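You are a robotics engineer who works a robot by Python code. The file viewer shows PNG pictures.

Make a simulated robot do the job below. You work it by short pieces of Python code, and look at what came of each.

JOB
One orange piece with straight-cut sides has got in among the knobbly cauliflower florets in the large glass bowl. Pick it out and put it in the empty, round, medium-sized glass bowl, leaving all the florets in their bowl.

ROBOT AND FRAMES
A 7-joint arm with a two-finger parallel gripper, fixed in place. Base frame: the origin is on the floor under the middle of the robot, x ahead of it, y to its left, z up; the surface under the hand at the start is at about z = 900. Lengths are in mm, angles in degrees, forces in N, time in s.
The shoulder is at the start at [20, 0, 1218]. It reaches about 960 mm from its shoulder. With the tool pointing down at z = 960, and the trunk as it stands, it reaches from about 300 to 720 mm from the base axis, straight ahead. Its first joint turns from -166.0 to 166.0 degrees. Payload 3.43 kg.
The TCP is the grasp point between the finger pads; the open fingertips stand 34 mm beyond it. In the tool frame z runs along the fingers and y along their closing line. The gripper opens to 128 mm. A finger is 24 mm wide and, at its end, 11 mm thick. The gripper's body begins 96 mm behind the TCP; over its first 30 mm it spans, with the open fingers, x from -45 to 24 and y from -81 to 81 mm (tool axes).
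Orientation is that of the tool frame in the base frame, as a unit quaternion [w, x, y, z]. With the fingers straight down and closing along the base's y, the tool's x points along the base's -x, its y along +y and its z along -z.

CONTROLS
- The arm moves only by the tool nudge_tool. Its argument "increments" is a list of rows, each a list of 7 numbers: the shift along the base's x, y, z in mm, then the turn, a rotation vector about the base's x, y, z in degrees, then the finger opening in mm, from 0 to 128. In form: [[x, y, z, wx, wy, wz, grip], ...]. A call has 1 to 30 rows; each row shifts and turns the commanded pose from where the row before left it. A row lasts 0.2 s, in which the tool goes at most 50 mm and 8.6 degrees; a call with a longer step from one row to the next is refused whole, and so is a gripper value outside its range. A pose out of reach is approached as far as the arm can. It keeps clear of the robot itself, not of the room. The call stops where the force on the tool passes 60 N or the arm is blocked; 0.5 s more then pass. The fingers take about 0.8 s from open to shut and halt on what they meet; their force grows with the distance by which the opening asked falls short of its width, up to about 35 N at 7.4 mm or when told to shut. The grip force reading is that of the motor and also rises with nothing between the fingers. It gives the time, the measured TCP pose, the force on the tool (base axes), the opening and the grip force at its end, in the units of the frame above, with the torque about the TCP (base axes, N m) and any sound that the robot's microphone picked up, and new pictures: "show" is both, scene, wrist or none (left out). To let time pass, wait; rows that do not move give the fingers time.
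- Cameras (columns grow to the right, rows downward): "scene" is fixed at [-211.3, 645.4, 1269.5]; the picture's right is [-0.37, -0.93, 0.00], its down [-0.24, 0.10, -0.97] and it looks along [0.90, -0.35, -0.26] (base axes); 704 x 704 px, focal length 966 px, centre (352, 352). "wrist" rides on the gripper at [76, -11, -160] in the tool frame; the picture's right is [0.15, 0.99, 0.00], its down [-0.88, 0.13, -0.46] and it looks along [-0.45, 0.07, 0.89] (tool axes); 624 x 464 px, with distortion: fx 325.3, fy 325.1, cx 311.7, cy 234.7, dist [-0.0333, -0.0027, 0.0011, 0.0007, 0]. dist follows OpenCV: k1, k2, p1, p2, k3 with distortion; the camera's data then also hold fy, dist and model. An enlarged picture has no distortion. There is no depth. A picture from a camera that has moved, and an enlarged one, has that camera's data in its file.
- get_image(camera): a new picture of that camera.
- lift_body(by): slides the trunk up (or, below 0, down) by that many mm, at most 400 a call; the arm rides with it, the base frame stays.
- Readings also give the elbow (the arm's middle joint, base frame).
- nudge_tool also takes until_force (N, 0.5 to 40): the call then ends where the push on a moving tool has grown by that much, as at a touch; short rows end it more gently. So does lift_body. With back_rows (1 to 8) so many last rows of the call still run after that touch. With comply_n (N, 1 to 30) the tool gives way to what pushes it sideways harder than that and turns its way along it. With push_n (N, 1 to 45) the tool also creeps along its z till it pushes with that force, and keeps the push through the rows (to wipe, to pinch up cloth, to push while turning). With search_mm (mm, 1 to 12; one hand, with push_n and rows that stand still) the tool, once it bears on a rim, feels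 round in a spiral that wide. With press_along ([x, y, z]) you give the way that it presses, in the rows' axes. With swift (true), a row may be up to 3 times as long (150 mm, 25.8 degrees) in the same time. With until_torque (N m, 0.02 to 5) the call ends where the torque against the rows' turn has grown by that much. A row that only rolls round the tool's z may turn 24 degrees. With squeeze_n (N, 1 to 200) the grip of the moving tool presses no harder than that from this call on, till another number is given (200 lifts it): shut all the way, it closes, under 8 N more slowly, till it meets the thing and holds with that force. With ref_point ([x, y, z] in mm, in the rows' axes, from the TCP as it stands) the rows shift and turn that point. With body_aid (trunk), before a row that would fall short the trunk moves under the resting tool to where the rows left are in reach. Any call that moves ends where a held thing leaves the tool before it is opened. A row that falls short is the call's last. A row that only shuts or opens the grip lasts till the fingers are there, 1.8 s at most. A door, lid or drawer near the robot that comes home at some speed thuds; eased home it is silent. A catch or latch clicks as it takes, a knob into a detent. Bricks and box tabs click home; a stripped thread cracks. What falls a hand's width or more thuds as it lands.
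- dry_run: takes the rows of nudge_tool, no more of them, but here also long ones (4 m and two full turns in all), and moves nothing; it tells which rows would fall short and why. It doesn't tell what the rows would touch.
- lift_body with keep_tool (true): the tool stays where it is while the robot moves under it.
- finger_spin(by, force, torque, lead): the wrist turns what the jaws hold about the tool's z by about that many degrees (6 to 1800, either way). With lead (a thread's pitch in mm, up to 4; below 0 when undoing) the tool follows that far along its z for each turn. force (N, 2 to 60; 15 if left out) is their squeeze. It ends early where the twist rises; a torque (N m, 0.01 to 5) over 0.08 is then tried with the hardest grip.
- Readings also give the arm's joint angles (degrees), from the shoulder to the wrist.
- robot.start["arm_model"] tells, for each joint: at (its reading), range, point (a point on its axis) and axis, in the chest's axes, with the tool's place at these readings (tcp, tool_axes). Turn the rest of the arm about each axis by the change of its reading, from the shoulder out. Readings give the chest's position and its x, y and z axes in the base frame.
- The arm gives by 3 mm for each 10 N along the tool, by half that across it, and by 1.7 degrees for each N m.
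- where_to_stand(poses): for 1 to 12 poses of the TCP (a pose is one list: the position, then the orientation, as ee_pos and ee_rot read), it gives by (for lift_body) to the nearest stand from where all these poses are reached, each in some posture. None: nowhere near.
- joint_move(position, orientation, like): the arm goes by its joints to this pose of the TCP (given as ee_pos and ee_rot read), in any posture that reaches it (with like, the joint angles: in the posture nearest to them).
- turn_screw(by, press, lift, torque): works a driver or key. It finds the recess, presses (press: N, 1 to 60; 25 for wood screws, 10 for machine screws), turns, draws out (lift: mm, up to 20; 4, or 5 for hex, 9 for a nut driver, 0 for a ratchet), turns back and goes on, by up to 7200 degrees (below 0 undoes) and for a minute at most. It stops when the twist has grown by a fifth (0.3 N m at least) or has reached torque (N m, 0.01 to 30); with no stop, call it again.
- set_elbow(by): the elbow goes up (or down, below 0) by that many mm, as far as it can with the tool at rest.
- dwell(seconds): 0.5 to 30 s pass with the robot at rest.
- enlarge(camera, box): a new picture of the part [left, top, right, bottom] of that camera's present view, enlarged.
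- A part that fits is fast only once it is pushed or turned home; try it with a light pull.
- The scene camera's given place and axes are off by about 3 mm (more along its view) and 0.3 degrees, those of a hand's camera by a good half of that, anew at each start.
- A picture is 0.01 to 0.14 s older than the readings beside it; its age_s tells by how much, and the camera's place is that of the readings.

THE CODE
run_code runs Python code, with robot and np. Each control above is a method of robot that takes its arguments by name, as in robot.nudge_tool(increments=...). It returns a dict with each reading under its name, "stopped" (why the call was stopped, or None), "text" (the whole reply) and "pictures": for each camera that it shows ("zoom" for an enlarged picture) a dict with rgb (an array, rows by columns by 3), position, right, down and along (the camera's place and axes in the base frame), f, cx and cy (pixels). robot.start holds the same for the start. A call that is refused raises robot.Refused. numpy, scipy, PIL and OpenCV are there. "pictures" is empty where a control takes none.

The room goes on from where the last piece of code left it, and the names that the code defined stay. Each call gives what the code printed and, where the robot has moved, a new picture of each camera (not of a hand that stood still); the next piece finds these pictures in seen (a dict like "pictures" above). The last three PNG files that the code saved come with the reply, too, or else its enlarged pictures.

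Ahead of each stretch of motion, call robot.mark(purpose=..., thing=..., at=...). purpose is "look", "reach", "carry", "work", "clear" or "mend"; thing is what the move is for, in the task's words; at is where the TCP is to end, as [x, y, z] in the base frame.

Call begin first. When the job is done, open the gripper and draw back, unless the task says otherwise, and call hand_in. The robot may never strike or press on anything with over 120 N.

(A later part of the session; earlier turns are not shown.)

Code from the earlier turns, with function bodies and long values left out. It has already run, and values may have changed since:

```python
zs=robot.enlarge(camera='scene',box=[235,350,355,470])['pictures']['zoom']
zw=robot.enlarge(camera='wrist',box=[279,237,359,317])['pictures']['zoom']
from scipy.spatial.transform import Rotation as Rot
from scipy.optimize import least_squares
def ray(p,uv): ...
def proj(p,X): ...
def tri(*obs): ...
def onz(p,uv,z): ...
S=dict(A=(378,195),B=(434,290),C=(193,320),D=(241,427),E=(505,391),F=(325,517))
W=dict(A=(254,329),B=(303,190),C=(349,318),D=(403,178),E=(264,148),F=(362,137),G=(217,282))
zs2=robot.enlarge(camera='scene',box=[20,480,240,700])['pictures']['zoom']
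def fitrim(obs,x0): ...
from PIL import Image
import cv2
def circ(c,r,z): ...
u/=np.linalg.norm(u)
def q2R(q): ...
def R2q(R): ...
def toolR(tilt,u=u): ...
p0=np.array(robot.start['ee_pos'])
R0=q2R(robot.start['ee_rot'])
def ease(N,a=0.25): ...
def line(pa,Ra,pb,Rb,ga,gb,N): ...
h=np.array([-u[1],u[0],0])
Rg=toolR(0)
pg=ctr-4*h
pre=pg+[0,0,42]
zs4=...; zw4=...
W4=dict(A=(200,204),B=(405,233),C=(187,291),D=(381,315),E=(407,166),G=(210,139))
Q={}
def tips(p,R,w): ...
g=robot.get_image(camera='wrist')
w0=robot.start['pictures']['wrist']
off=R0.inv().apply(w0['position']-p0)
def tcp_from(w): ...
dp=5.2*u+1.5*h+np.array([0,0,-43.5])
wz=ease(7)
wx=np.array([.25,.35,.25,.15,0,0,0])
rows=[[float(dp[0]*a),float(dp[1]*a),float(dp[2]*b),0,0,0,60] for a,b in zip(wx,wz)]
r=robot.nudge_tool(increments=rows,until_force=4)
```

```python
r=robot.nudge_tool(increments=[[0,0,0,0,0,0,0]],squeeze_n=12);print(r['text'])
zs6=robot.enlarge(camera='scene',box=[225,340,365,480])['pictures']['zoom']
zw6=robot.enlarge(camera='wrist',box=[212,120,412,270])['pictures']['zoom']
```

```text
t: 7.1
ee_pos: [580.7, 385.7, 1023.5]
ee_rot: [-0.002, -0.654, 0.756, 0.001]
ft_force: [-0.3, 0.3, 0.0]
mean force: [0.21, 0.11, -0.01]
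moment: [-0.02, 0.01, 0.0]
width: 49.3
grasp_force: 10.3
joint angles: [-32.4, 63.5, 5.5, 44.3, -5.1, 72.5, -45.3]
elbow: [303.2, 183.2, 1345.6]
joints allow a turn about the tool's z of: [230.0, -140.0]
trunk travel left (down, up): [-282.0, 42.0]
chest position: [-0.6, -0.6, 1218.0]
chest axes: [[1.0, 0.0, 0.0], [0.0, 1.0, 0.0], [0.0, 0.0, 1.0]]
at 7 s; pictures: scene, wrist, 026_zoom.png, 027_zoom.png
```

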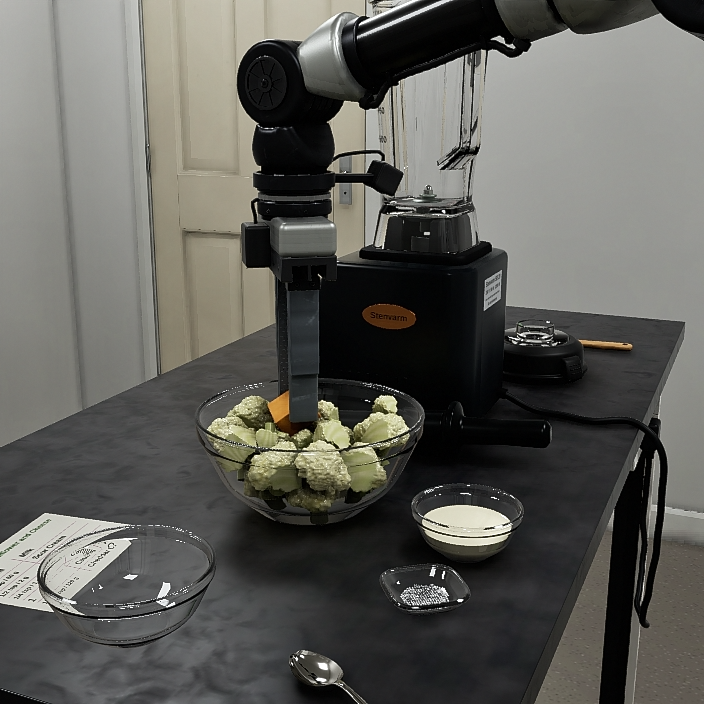

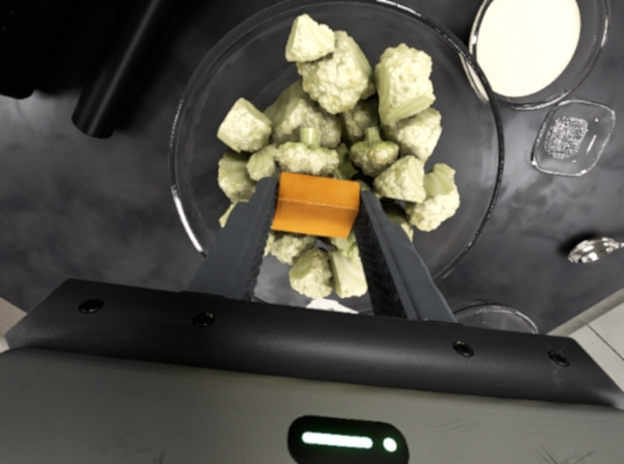

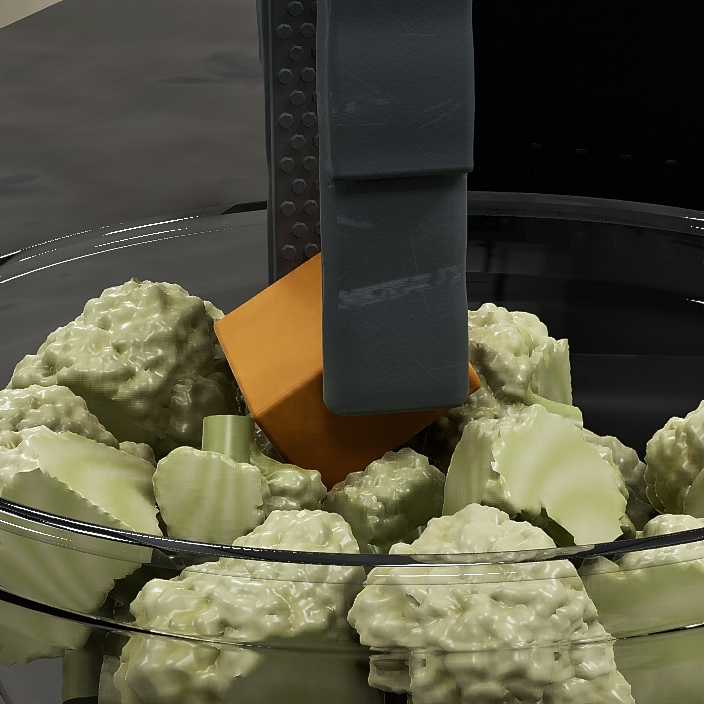

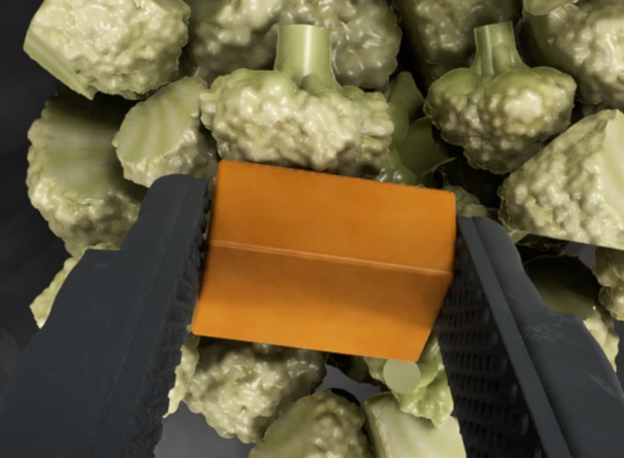

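```python
from math import comb
def bez(C,N,a=0.3):
    C=np.array(C,float);k=len(C)-1;t=np.linspace(0,1,600)
    B=sum(comb(k,i)*((t**i*(1-t)**(k-i))[:,None])*C[i] for i in range(k+1))
    s=np.r_[0,np.cumsum(np.linalg.norm(np.diff(B,axis=0),axis=1))];c=np.r_[0,np.cumsum(ease(N,a))]
    return np.stack([np.interp(c*s[-1],s,B[:,j]) for j in range(3)],1),c
pc=np.array(r['ee_pos']);tip0=pc+Rg.apply([0,0,34])
cm=np.array([414.5,565.0,0]);tip1=cm-2*h+[0,0,980]
up=np.array([0,0,1.])
pts,c=bez([tip0,tip0+50*up,tip0+90*up,tip1+100*up,tip1+45*up,tip1],18)
f=np.clip((c-.15)/.7,0,1);f=f*f*(3-2*f)
Rs=[toolR(-12*x) for x in f];tc=np.array([p-R.apply([0,0,34]) for p,R in zip(pts,Rs)])
rows=[[*map(float,tc[i+1]-tc[i]),*map(float,(Rs[i+1]*Rs[i].inv()).as_rotvec(degrees=True)),0] for i in range(len(tc)-1)]
print(np.c_[pts,np.hypot(pts[:,0]-565,pts[:,1]-380)])
d=robot.dry_run(increments=rows+[[0,0,-62,0,0,0,0]])['text'];print(d)
if d.startswith('every'):
    robot.mark(purpose='carry',thing='orange piece into the empty medium glass bowl',at=[float(x) for x in tc[-1]-59*up])
    r=robot.nudge_tool(increments=rows);print(r['text'])
    zs7=robot.enlarge(camera='scene',box=[10,440,240,670])['pictures']['zoom']
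    zw7=robot.enlarge(camera='wrist',box=[192,60,432,280])['pictures']['zoom']
```

```text
[[ 580.7   385.7   989.5    16.7 ]
 [ 580.7   385.7   991.87   16.7 ]
 [ 580.61  385.8   999.     16.65]
 [ 579.67  386.79 1010.78   16.17]
 [ 575.31  391.44 1026.01   15.4 ]
 [ 564.65  402.8  1040.43   22.8 ]
 [ 548.62  419.87 1050.69   43.11]
 [ 531.5   438.1  1056.29   67.07]
 [ 514.04  456.7  1058.82   92.09]
 [ 496.49  475.39 1058.91  117.45]
 [ 479.    494.02 1056.73  142.81]
 [ 461.75  512.39 1052.08  167.89]
 [ 445.04  530.19 1044.29  192.22]
 [ 429.7   546.53 1031.96  214.56]
 [ 419.68  557.2  1016.55  229.17]
 [ 415.37  561.79 1001.26  235.45]
 [ 414.33  562.9   989.5   236.97]
 [ 414.22  563.02  982.37  237.13]
 [ 414.21  563.02  980.    237.13]]
every row is in reach
t: 11.3
ee_pos: [414.0, 556.1, 1013.2]
ee_rot: [0.079, -0.651, 0.752, 0.069]
ft_force: [-0.5, 0.4, -1.5]
moment: [0.02, 0.0, -0.01]
width: 49.3
grasp_force: 10.6
joint angles: [-47.4, 54.5, 9.6, 65.4, -2.4, 50.0, -28.2]
elbow: [226.8, 233.2, 1397.9]
joints allow a turn about the tool's z of: [230.0, -170.0]
trunk travel left (down, up): [-282.0, 42.0]
chest position: [-0.6, -0.6, 1218.0]
chest axes: [[1.0, 0.0, 0.0], [0.0, 1.0, 0.0], [0.0, 0.0, 1.0]]
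at 11 s; pictures: scene, wrist, 031_zoom.png, 032_zoom.png
```

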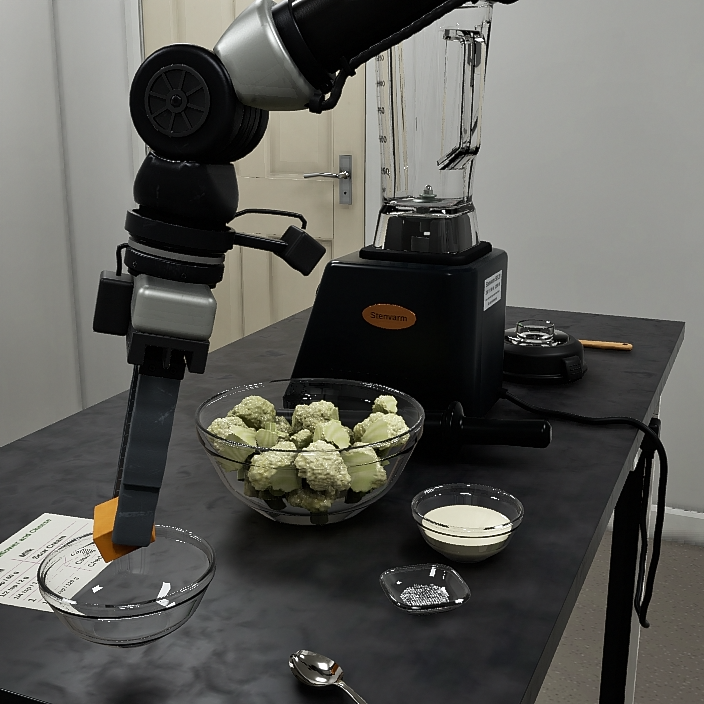

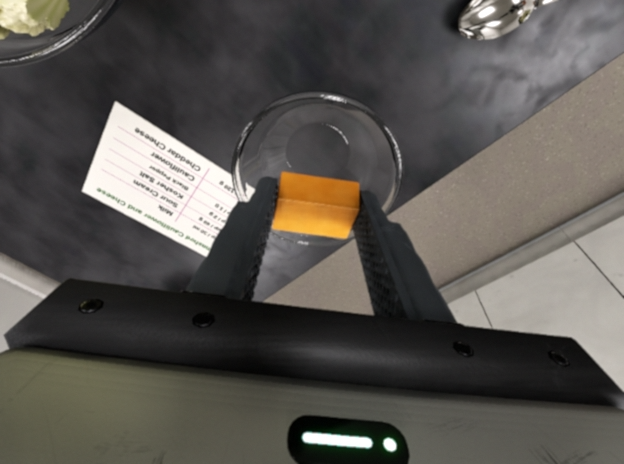

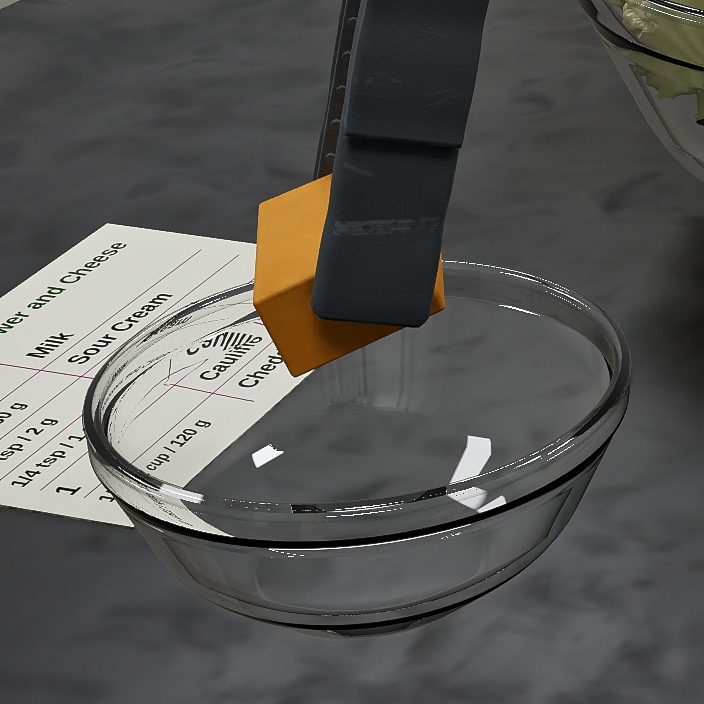

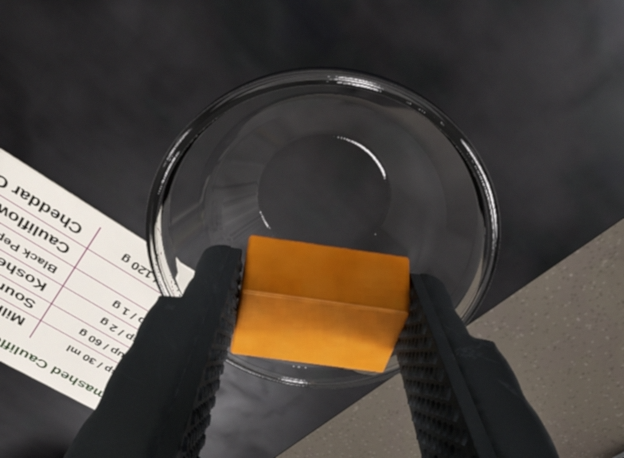

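```python
rim7=[(147,235),(160,165),(205,107),(265,76),(325,67),(390,79),(450,117),(487,170),(499,230),(490,285),(470,322),(300,387),(155,285)]
print(fitrim([(zs2,[(56,310),(100,236),(200,178),(300,151),(400,144),(500,155),(590,197),(626,255),(590,315),(500,365),(400,392),(280,402),(160,390),(80,352)]),(zw7,rim7)],[410,560,950,60]))
for z in (948,951):
    X=np.array([onz(zw7,q,z) for q in rim7]);s=least_squares(lambda x:np.hypot(X[:,0]-x[0],X[:,1]-x[1])-x[2],[410,560,60]);print(z,s.x)
X=np.array([onz(zw7,q,905) for q in [(259,195),(268,228),(337,137),(370,152),(386,178),(377,234),(290,143)]]);print(least_squares(lambda x:np.hypot(X[:,0]-x[0],X[:,1]-x[1])-x[2],[410,560,25]).x)
pc,Rc=tcp_from(zw7);print(pc,pc+Rc.apply([0,0,34]))
```

```text
(array([413.51, 563.5 , 953.24,  60.46]), np.float64(4.620703086786044))
948 [412.66 563.68  61.76]
951 [412.62 561.96  60.86]
[412.45 563.42  26.25]
[ 412.32  554.2  1015.12] [413.38 561.29 981.88]
at 11 s; pictures: none, as the robot has not moved
```

```python
robot.mark(purpose='carry',thing='orange piece into the empty medium glass bowl',at=[413.5,555.5,955.0])
rows=[[0,0,-5,0,0,0,0]]*10+[[0,0,-3,0,0,0,0]]+[[0,0,-1.5,0,0,0,0]]*8
r=robot.nudge_tool(increments=rows,until_force=2.5);print(r['text'])
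zs8=robot.enlarge(camera='scene',box=[10,450,240,680])['pictures']['zoom']
zw8=robot.enlarge(camera='wrist',box=[192,90,432,310])['pictures']['zoom']
```

```text
t: 15.4
ee_pos: [413.1, 556.3, 954.2]
ee_rot: [0.079, -0.651, 0.752, 0.07]
ft_force: [0.2, -0.3, 0.4]
moment: [0.02, 0.05, -0.02]
width: 49.3
grasp_force: 9.3
joint angles: [-47.4, 59.7, 9.5, 65.8, -2.9, 44.3, -28.4]
elbow: [240.4, 246.7, 1369.0]
joints allow a turn about the tool's z of: [230.0, -170.0]
trunk travel left (down, up): [-282.0, 42.0]
chest position: [-0.6, -0.6, 1217.9]
chest axes: [[1.0, 0.0, 0.0], [0.0, 1.0, 0.0], [0.0, 0.0, 1.0]]
stopped in row 18: the force on the tool changed by as much as was asked; the commanded pose now lies on the row's line, as far along as the tool got
at 15 s; pictures: scene, wrist, 035_zoom.png, 036_zoom.png
```

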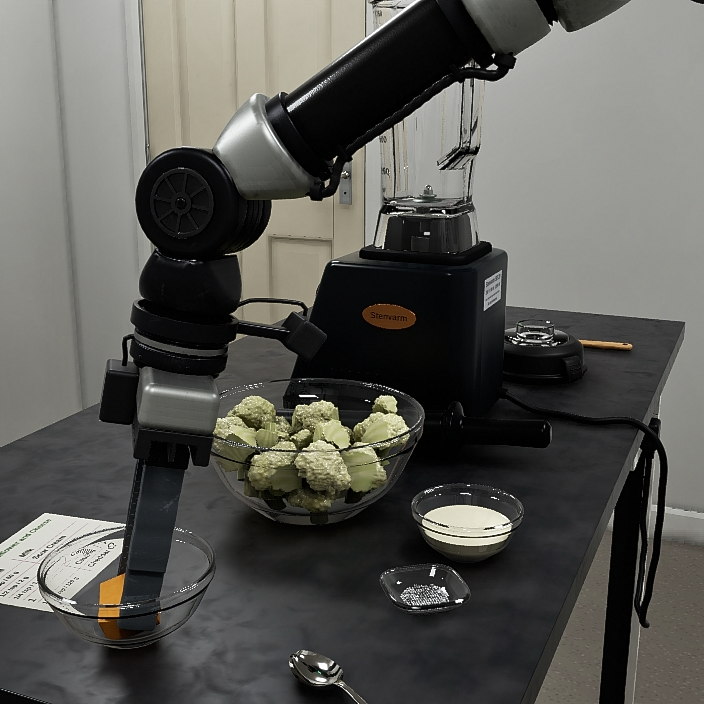

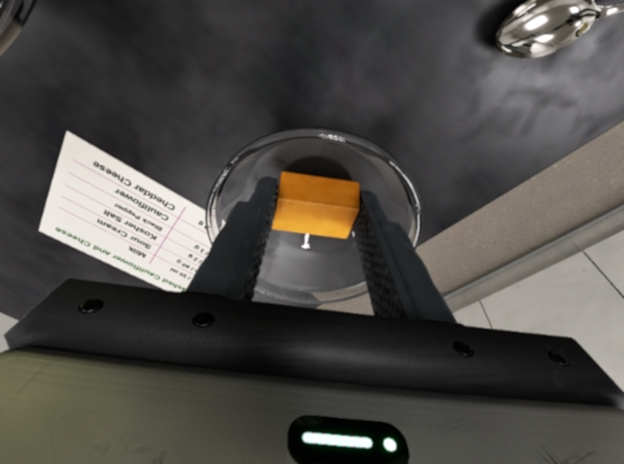

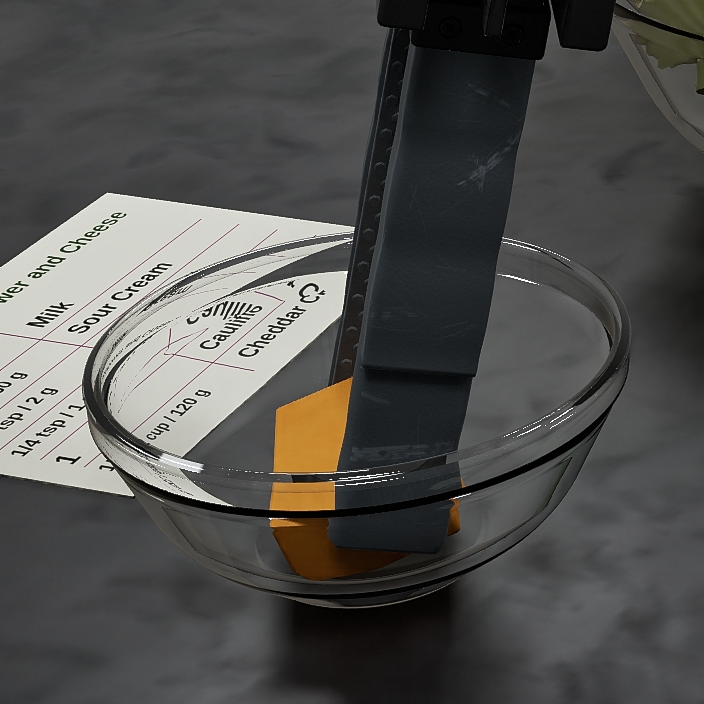

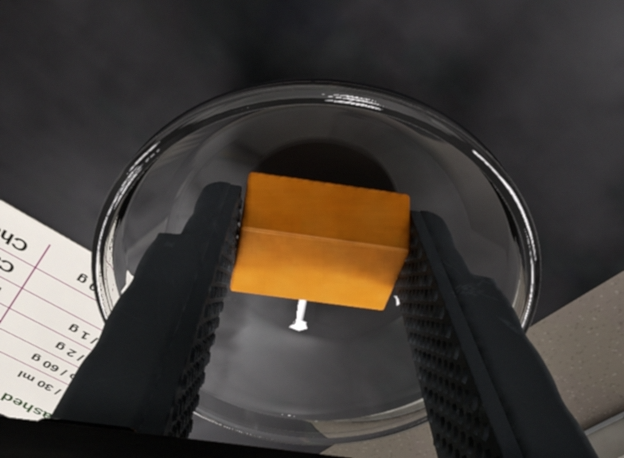

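```python
back=np.array([0,0,130.])-12*h
robot.mark(purpose='clear',thing='orange piece in the medium glass bowl',at=[float(x) for x in np.array(r['ee_pos'])+back])
w=np.array([2,5,9,14,19,22,22,18,12,7.]);w/=w.sum()
gr=[55,55,55,55,55,55,70,85,100,100]
rows=[[0,0,0,0,0,0,55],[0,0,0,0,0,0,55]]+[[*map(float,back*k),0,0,0,g] for k,g in zip(w,gr)]
r=robot.nudge_tool(increments=rows);print(r['text'])
robot.enlarge(camera='scene',box=[20,480,240,700])
robot.enlarge(camera='scene',box=[180,310,440,570])
robot.enlarge(camera='wrist',box=[192,40,432,260])
```

```text
t: 18.6
ee_pos: [412.7, 542.7, 1084.6]
ee_rot: [0.078, -0.651, 0.752, 0.069]
ft_force: [-0.2, -0.5, 0.1]
moment: [0.01, 0.0, 0.0]
width: 99.7
grasp_force: 0.1
joint angles: [-46.1, 47.8, 10.7, 65.9, -2.5, 56.3, -27.9]
elbow: [218.8, 211.5, 1434.7]
joints allow a turn about the tool's z of: [220.0, -160.0]
trunk travel left (down, up): [-282.0, 42.0]
chest position: [-0.6, -0.6, 1218.0]
chest axes: [[1.0, 0.0, 0.0], [0.0, 1.0, 0.0], [0.0, 0.0, 1.0]]
at 19 s; pictures: scene, wrist, 039_zoom.png, 040_zoom.png, 041_zoom.png
```

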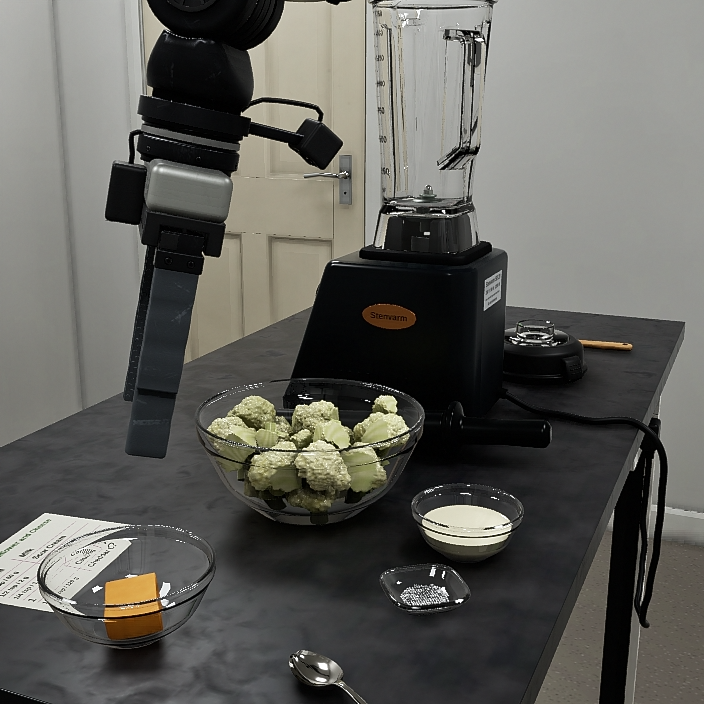

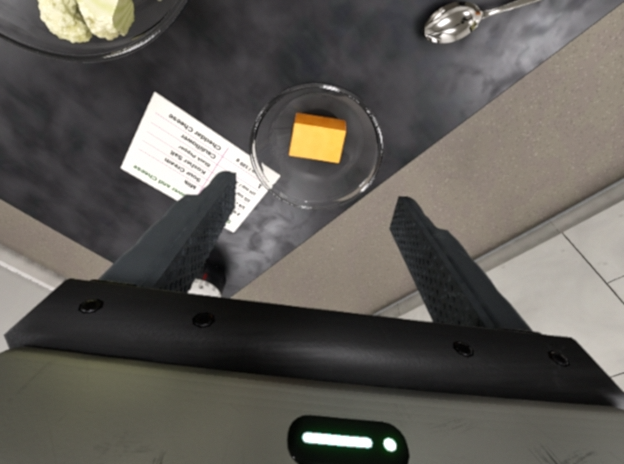

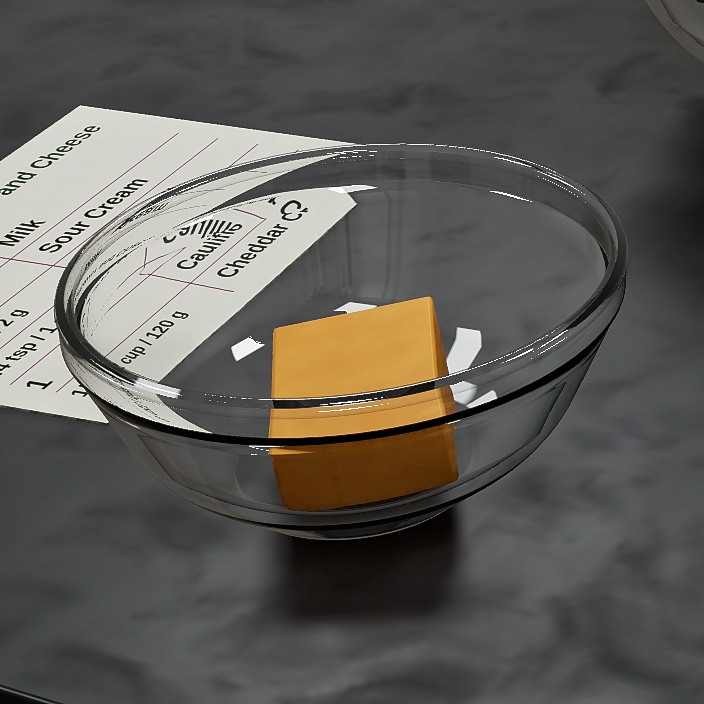

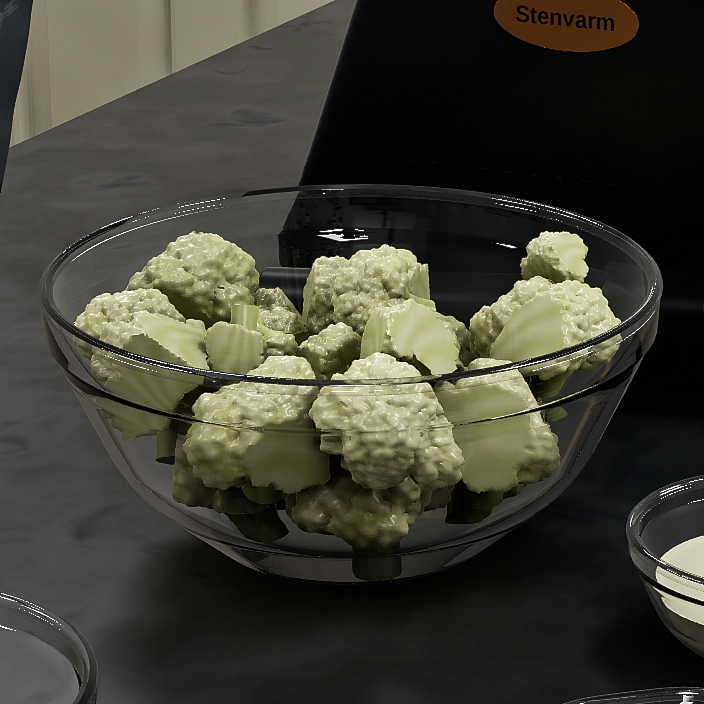

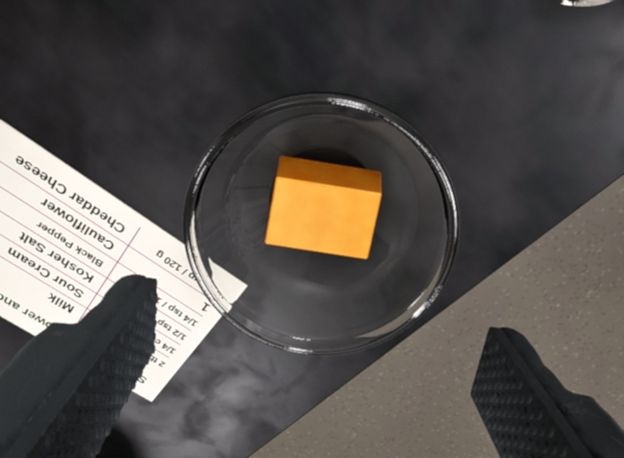

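Request:
hand_in()

```text
Handed in.
```

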